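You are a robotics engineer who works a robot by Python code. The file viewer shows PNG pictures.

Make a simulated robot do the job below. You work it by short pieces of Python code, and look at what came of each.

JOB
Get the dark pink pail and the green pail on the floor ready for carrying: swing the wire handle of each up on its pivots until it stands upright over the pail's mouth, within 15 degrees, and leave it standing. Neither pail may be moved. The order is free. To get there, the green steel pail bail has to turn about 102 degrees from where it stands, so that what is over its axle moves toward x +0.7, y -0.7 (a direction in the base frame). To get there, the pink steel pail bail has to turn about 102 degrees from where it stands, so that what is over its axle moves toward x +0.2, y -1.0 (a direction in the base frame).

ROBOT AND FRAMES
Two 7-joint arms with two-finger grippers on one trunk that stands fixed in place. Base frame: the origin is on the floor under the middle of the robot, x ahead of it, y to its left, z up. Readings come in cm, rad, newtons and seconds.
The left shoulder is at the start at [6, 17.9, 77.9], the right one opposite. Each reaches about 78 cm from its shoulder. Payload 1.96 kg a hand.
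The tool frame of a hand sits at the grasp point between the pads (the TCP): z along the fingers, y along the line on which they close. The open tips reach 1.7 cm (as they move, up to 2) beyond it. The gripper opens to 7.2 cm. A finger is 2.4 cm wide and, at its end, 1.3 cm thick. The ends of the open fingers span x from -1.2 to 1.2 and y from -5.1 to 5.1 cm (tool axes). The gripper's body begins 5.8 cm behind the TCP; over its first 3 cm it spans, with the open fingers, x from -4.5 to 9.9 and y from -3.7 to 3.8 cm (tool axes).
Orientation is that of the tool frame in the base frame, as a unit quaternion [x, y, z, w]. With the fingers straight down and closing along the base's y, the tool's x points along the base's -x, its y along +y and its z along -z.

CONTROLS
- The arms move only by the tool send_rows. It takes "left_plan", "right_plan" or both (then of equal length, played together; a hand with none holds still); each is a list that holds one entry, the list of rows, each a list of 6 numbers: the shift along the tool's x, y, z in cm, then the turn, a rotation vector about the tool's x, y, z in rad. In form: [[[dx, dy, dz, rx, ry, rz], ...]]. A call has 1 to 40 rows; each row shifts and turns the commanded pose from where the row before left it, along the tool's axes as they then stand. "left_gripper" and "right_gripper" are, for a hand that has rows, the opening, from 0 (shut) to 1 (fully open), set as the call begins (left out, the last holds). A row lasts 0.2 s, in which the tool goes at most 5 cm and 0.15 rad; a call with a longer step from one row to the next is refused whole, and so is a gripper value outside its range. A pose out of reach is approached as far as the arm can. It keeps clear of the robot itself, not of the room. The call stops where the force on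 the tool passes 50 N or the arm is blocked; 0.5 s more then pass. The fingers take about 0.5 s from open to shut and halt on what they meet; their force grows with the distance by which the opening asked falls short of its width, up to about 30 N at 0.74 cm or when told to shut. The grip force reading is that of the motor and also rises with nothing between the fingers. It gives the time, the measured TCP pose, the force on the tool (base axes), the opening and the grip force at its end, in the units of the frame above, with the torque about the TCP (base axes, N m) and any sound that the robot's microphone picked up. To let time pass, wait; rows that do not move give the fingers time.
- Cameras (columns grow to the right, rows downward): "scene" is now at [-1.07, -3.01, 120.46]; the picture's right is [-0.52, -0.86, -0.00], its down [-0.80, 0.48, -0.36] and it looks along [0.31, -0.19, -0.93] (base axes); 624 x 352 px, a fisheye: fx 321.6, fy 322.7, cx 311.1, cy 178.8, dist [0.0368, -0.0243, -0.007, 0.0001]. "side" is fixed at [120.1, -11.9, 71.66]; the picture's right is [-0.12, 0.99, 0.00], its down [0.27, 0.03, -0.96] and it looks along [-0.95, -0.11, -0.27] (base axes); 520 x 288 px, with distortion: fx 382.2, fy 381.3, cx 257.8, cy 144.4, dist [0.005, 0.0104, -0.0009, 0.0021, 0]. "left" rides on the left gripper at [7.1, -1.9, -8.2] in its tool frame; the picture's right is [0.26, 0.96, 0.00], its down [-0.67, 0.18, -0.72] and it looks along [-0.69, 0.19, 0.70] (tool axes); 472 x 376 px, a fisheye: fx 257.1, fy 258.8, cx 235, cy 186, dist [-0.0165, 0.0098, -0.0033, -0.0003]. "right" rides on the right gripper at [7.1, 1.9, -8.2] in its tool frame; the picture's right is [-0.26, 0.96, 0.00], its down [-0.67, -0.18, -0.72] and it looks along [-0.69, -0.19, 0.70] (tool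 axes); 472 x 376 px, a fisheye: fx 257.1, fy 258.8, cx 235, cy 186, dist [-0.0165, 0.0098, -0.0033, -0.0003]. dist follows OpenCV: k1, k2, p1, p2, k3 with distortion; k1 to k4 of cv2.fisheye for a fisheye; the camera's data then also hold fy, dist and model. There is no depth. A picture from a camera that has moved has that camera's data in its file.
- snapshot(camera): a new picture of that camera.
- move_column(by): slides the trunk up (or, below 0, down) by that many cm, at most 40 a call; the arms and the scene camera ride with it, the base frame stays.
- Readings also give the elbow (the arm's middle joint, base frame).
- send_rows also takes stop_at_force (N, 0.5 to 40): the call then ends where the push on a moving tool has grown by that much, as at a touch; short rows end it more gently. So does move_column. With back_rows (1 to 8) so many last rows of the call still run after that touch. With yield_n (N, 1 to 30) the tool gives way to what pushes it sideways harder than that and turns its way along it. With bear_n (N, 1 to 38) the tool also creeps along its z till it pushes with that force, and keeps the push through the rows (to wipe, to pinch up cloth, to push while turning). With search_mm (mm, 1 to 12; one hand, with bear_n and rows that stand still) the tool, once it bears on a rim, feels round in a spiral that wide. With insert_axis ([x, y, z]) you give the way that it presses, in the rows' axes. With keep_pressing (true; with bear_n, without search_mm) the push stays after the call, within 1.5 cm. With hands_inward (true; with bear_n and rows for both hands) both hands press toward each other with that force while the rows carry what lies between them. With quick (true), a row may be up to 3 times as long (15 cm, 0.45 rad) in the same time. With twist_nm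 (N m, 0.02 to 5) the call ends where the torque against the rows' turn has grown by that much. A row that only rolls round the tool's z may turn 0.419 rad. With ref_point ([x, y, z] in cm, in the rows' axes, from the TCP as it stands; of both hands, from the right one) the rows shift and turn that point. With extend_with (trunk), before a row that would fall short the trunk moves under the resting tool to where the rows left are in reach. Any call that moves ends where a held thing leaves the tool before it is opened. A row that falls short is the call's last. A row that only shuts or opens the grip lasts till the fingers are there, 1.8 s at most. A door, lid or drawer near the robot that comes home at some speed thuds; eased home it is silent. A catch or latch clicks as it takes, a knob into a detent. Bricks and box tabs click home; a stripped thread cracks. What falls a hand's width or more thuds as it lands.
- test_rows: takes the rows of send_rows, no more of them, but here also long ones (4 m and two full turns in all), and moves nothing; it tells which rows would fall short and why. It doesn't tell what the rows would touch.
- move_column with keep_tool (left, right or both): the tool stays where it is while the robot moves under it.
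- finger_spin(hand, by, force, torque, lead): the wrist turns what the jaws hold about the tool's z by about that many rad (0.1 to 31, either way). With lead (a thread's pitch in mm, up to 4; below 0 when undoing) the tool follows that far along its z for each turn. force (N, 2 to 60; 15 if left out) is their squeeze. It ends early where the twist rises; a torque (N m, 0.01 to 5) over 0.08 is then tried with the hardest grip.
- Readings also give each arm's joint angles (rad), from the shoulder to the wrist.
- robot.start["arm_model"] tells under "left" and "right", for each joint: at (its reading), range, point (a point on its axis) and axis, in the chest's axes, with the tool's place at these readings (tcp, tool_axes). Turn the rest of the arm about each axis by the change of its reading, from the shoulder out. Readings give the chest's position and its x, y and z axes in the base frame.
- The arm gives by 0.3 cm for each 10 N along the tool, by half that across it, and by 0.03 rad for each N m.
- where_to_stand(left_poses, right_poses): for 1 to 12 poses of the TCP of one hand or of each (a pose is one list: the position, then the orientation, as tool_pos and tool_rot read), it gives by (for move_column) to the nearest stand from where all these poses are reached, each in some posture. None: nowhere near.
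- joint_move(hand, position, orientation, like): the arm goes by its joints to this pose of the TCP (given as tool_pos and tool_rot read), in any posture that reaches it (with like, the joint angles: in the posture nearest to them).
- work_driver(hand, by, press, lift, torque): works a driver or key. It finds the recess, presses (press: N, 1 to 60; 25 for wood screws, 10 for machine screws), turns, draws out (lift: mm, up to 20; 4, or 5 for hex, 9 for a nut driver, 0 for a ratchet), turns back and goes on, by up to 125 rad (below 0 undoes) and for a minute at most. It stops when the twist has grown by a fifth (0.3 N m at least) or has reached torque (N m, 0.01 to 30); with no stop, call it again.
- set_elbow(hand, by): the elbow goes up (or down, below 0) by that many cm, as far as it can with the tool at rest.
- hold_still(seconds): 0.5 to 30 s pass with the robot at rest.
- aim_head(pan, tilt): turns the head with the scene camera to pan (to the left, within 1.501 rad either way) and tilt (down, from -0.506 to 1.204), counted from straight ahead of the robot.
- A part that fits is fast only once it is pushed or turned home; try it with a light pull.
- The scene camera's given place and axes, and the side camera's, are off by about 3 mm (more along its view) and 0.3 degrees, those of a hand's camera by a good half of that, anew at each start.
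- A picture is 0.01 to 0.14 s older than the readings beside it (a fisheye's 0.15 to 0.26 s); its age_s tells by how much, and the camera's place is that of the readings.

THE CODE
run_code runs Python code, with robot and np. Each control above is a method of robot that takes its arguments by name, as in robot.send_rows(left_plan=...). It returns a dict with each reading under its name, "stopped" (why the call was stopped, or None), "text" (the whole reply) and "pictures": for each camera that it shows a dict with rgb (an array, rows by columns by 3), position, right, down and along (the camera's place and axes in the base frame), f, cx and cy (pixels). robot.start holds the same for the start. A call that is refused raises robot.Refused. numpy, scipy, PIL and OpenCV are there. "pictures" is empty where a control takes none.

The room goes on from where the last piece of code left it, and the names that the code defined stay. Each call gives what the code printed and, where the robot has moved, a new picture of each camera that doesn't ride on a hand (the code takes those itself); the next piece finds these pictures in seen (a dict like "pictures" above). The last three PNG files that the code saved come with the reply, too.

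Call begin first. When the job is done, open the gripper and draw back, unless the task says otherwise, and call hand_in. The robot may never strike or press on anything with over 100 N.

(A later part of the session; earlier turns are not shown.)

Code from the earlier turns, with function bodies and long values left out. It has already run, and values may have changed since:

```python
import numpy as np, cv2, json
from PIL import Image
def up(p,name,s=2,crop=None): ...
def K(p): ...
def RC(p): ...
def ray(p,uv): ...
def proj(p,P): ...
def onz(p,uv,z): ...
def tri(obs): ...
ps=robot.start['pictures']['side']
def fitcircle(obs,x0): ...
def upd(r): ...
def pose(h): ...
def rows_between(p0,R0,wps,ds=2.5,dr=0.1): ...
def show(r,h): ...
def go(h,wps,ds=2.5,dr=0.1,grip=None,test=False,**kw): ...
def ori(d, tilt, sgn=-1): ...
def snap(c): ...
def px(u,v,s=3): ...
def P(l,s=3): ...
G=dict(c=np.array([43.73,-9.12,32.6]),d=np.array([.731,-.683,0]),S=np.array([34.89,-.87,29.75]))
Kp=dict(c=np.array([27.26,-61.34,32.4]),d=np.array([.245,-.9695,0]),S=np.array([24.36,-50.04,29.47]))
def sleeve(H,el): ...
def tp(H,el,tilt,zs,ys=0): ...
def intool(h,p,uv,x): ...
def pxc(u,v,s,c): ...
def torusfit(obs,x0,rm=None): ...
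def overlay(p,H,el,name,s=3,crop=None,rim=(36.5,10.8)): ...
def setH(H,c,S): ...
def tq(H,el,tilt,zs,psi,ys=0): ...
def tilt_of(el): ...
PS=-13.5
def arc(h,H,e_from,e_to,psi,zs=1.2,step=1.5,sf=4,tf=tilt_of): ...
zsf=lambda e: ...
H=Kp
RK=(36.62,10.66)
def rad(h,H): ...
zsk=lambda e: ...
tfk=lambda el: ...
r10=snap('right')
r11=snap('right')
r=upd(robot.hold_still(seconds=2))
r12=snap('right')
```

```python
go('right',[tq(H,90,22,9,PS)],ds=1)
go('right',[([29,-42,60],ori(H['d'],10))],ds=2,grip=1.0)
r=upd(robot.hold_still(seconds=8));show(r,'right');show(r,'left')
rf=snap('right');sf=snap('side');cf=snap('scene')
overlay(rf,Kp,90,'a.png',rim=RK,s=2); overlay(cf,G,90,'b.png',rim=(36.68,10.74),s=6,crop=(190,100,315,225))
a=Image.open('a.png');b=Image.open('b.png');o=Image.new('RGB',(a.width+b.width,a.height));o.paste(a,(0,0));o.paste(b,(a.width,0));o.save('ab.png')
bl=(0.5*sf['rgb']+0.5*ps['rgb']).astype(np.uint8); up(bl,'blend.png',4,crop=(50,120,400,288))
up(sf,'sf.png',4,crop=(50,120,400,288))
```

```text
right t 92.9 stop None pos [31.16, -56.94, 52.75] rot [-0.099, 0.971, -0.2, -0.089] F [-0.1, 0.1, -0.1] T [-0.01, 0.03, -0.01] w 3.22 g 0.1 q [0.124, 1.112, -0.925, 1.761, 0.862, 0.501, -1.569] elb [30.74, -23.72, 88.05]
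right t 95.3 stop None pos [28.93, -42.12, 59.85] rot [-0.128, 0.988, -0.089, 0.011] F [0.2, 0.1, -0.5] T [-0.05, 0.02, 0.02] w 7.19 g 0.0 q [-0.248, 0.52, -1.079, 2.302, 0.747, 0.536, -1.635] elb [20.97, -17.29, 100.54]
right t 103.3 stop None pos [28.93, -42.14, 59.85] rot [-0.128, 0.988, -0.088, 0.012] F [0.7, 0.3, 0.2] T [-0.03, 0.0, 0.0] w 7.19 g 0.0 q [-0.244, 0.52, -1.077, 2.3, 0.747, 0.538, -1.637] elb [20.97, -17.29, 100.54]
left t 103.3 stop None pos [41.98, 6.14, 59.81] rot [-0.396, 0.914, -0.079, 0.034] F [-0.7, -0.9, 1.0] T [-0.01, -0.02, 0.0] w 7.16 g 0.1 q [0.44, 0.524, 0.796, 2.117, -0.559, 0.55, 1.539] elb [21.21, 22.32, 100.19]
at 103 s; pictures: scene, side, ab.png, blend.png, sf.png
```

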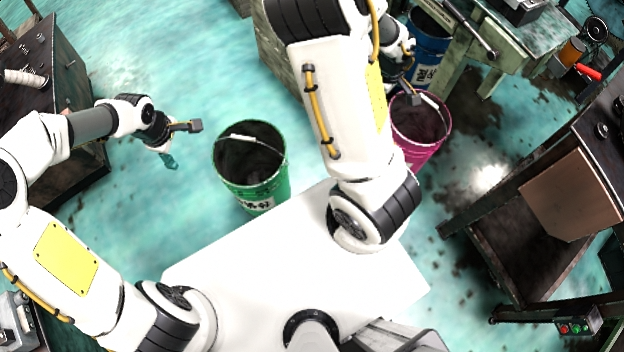

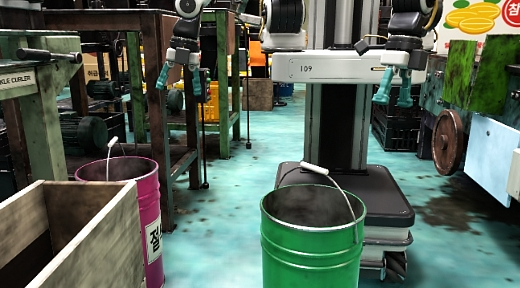

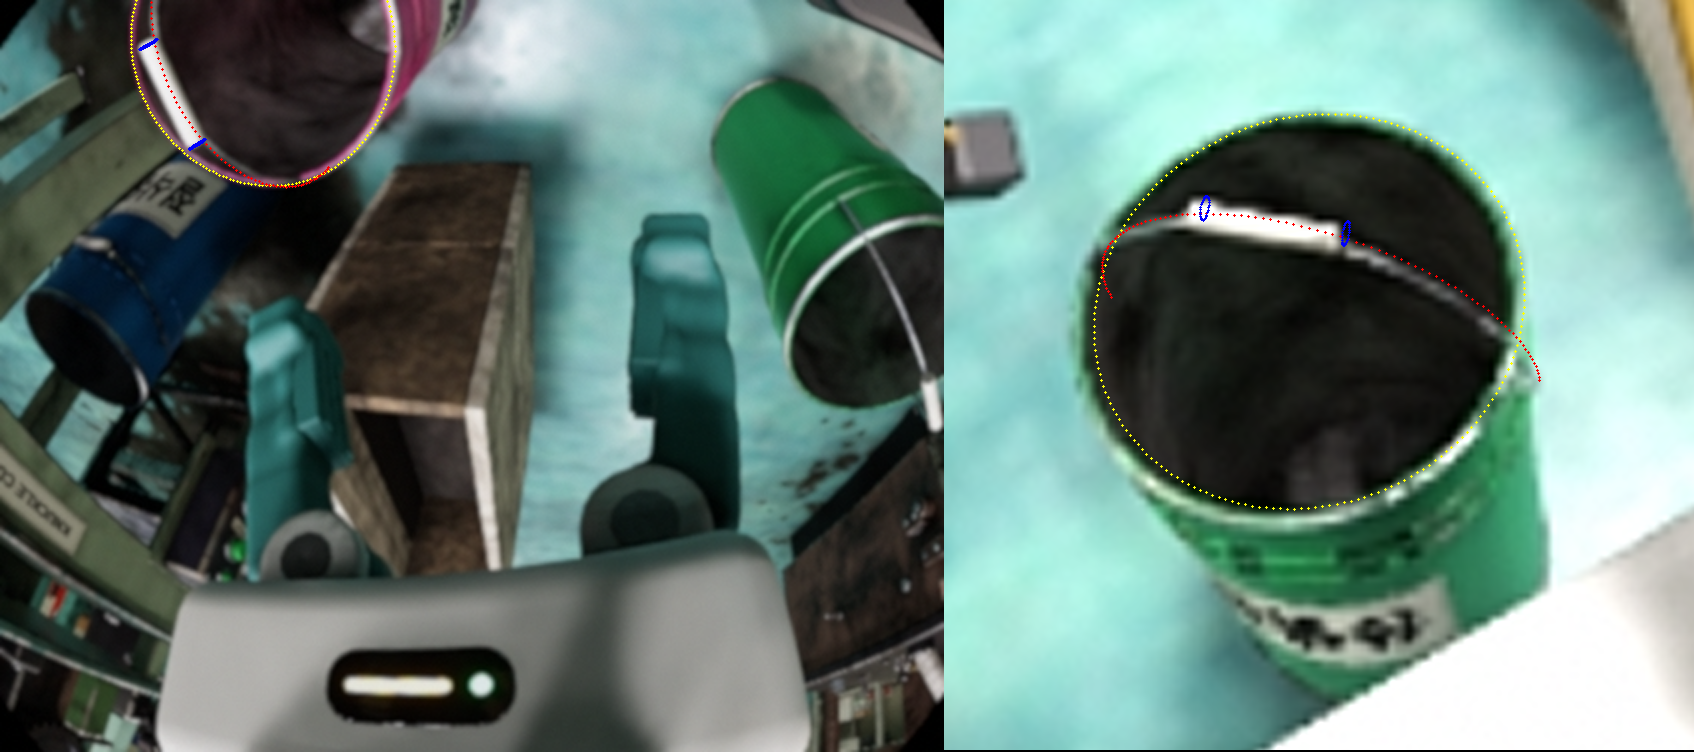

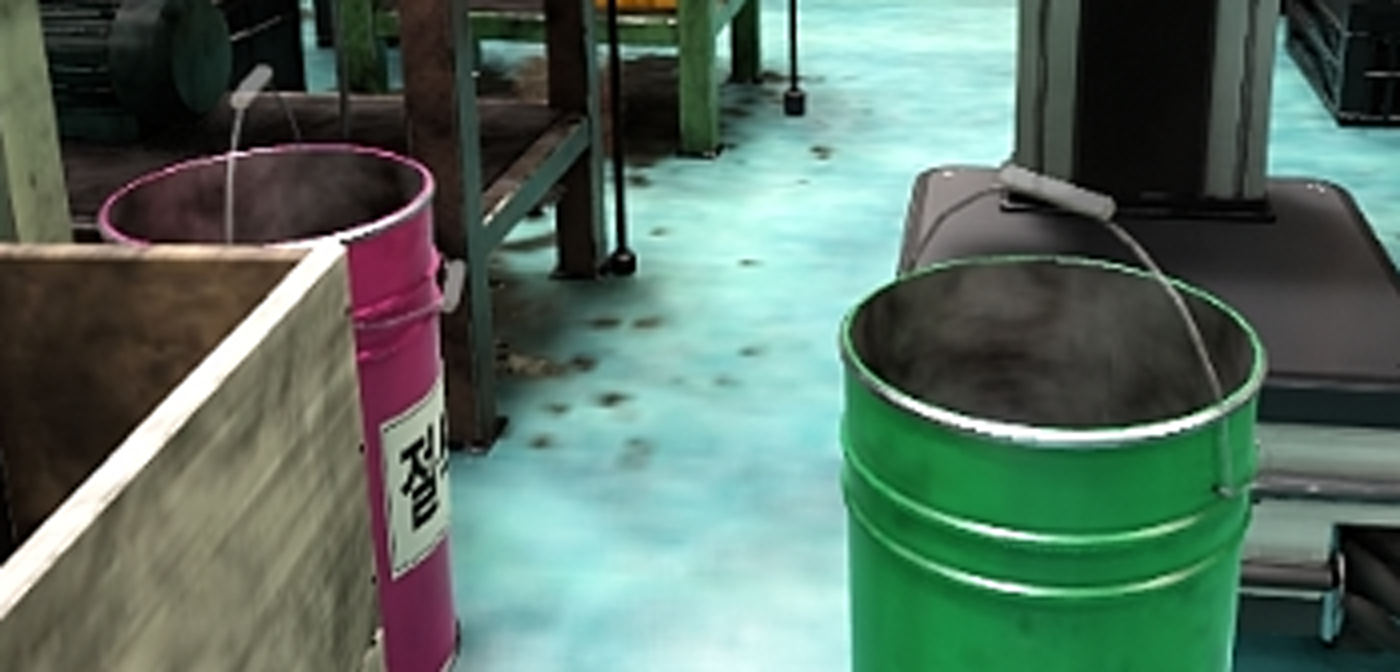

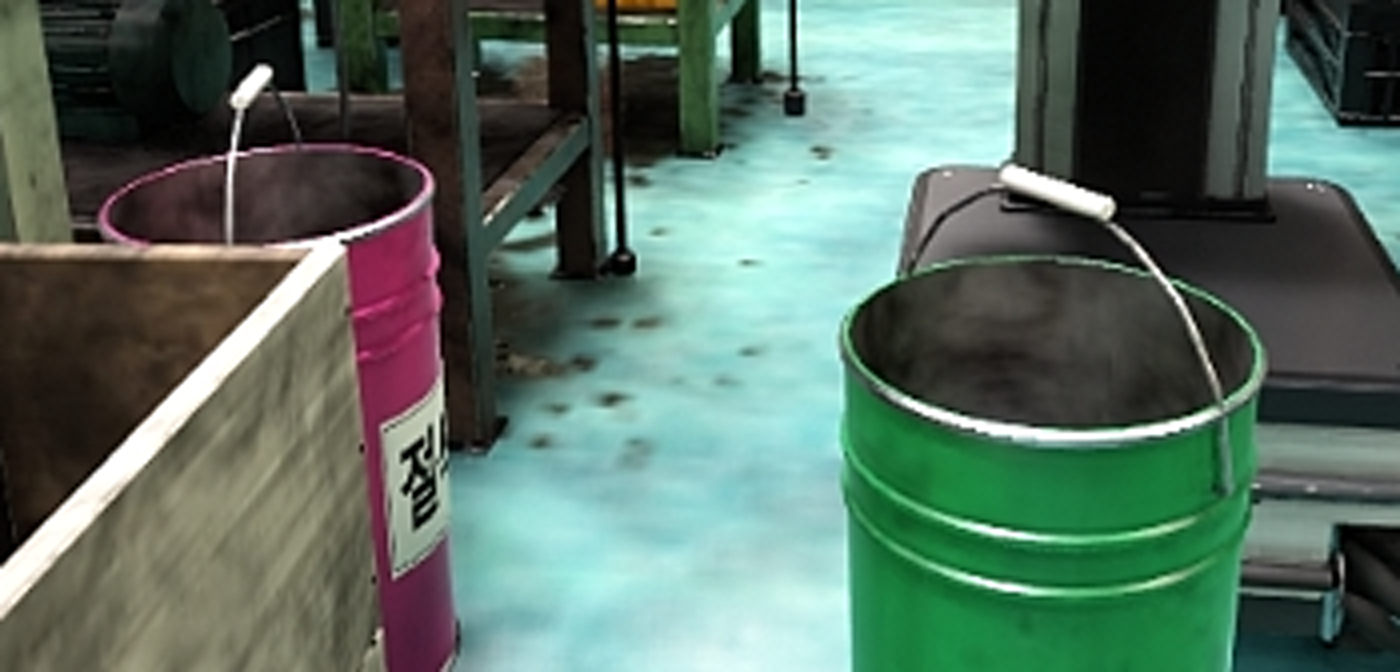

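Request:
hand_in()

```text
Handed in.
```

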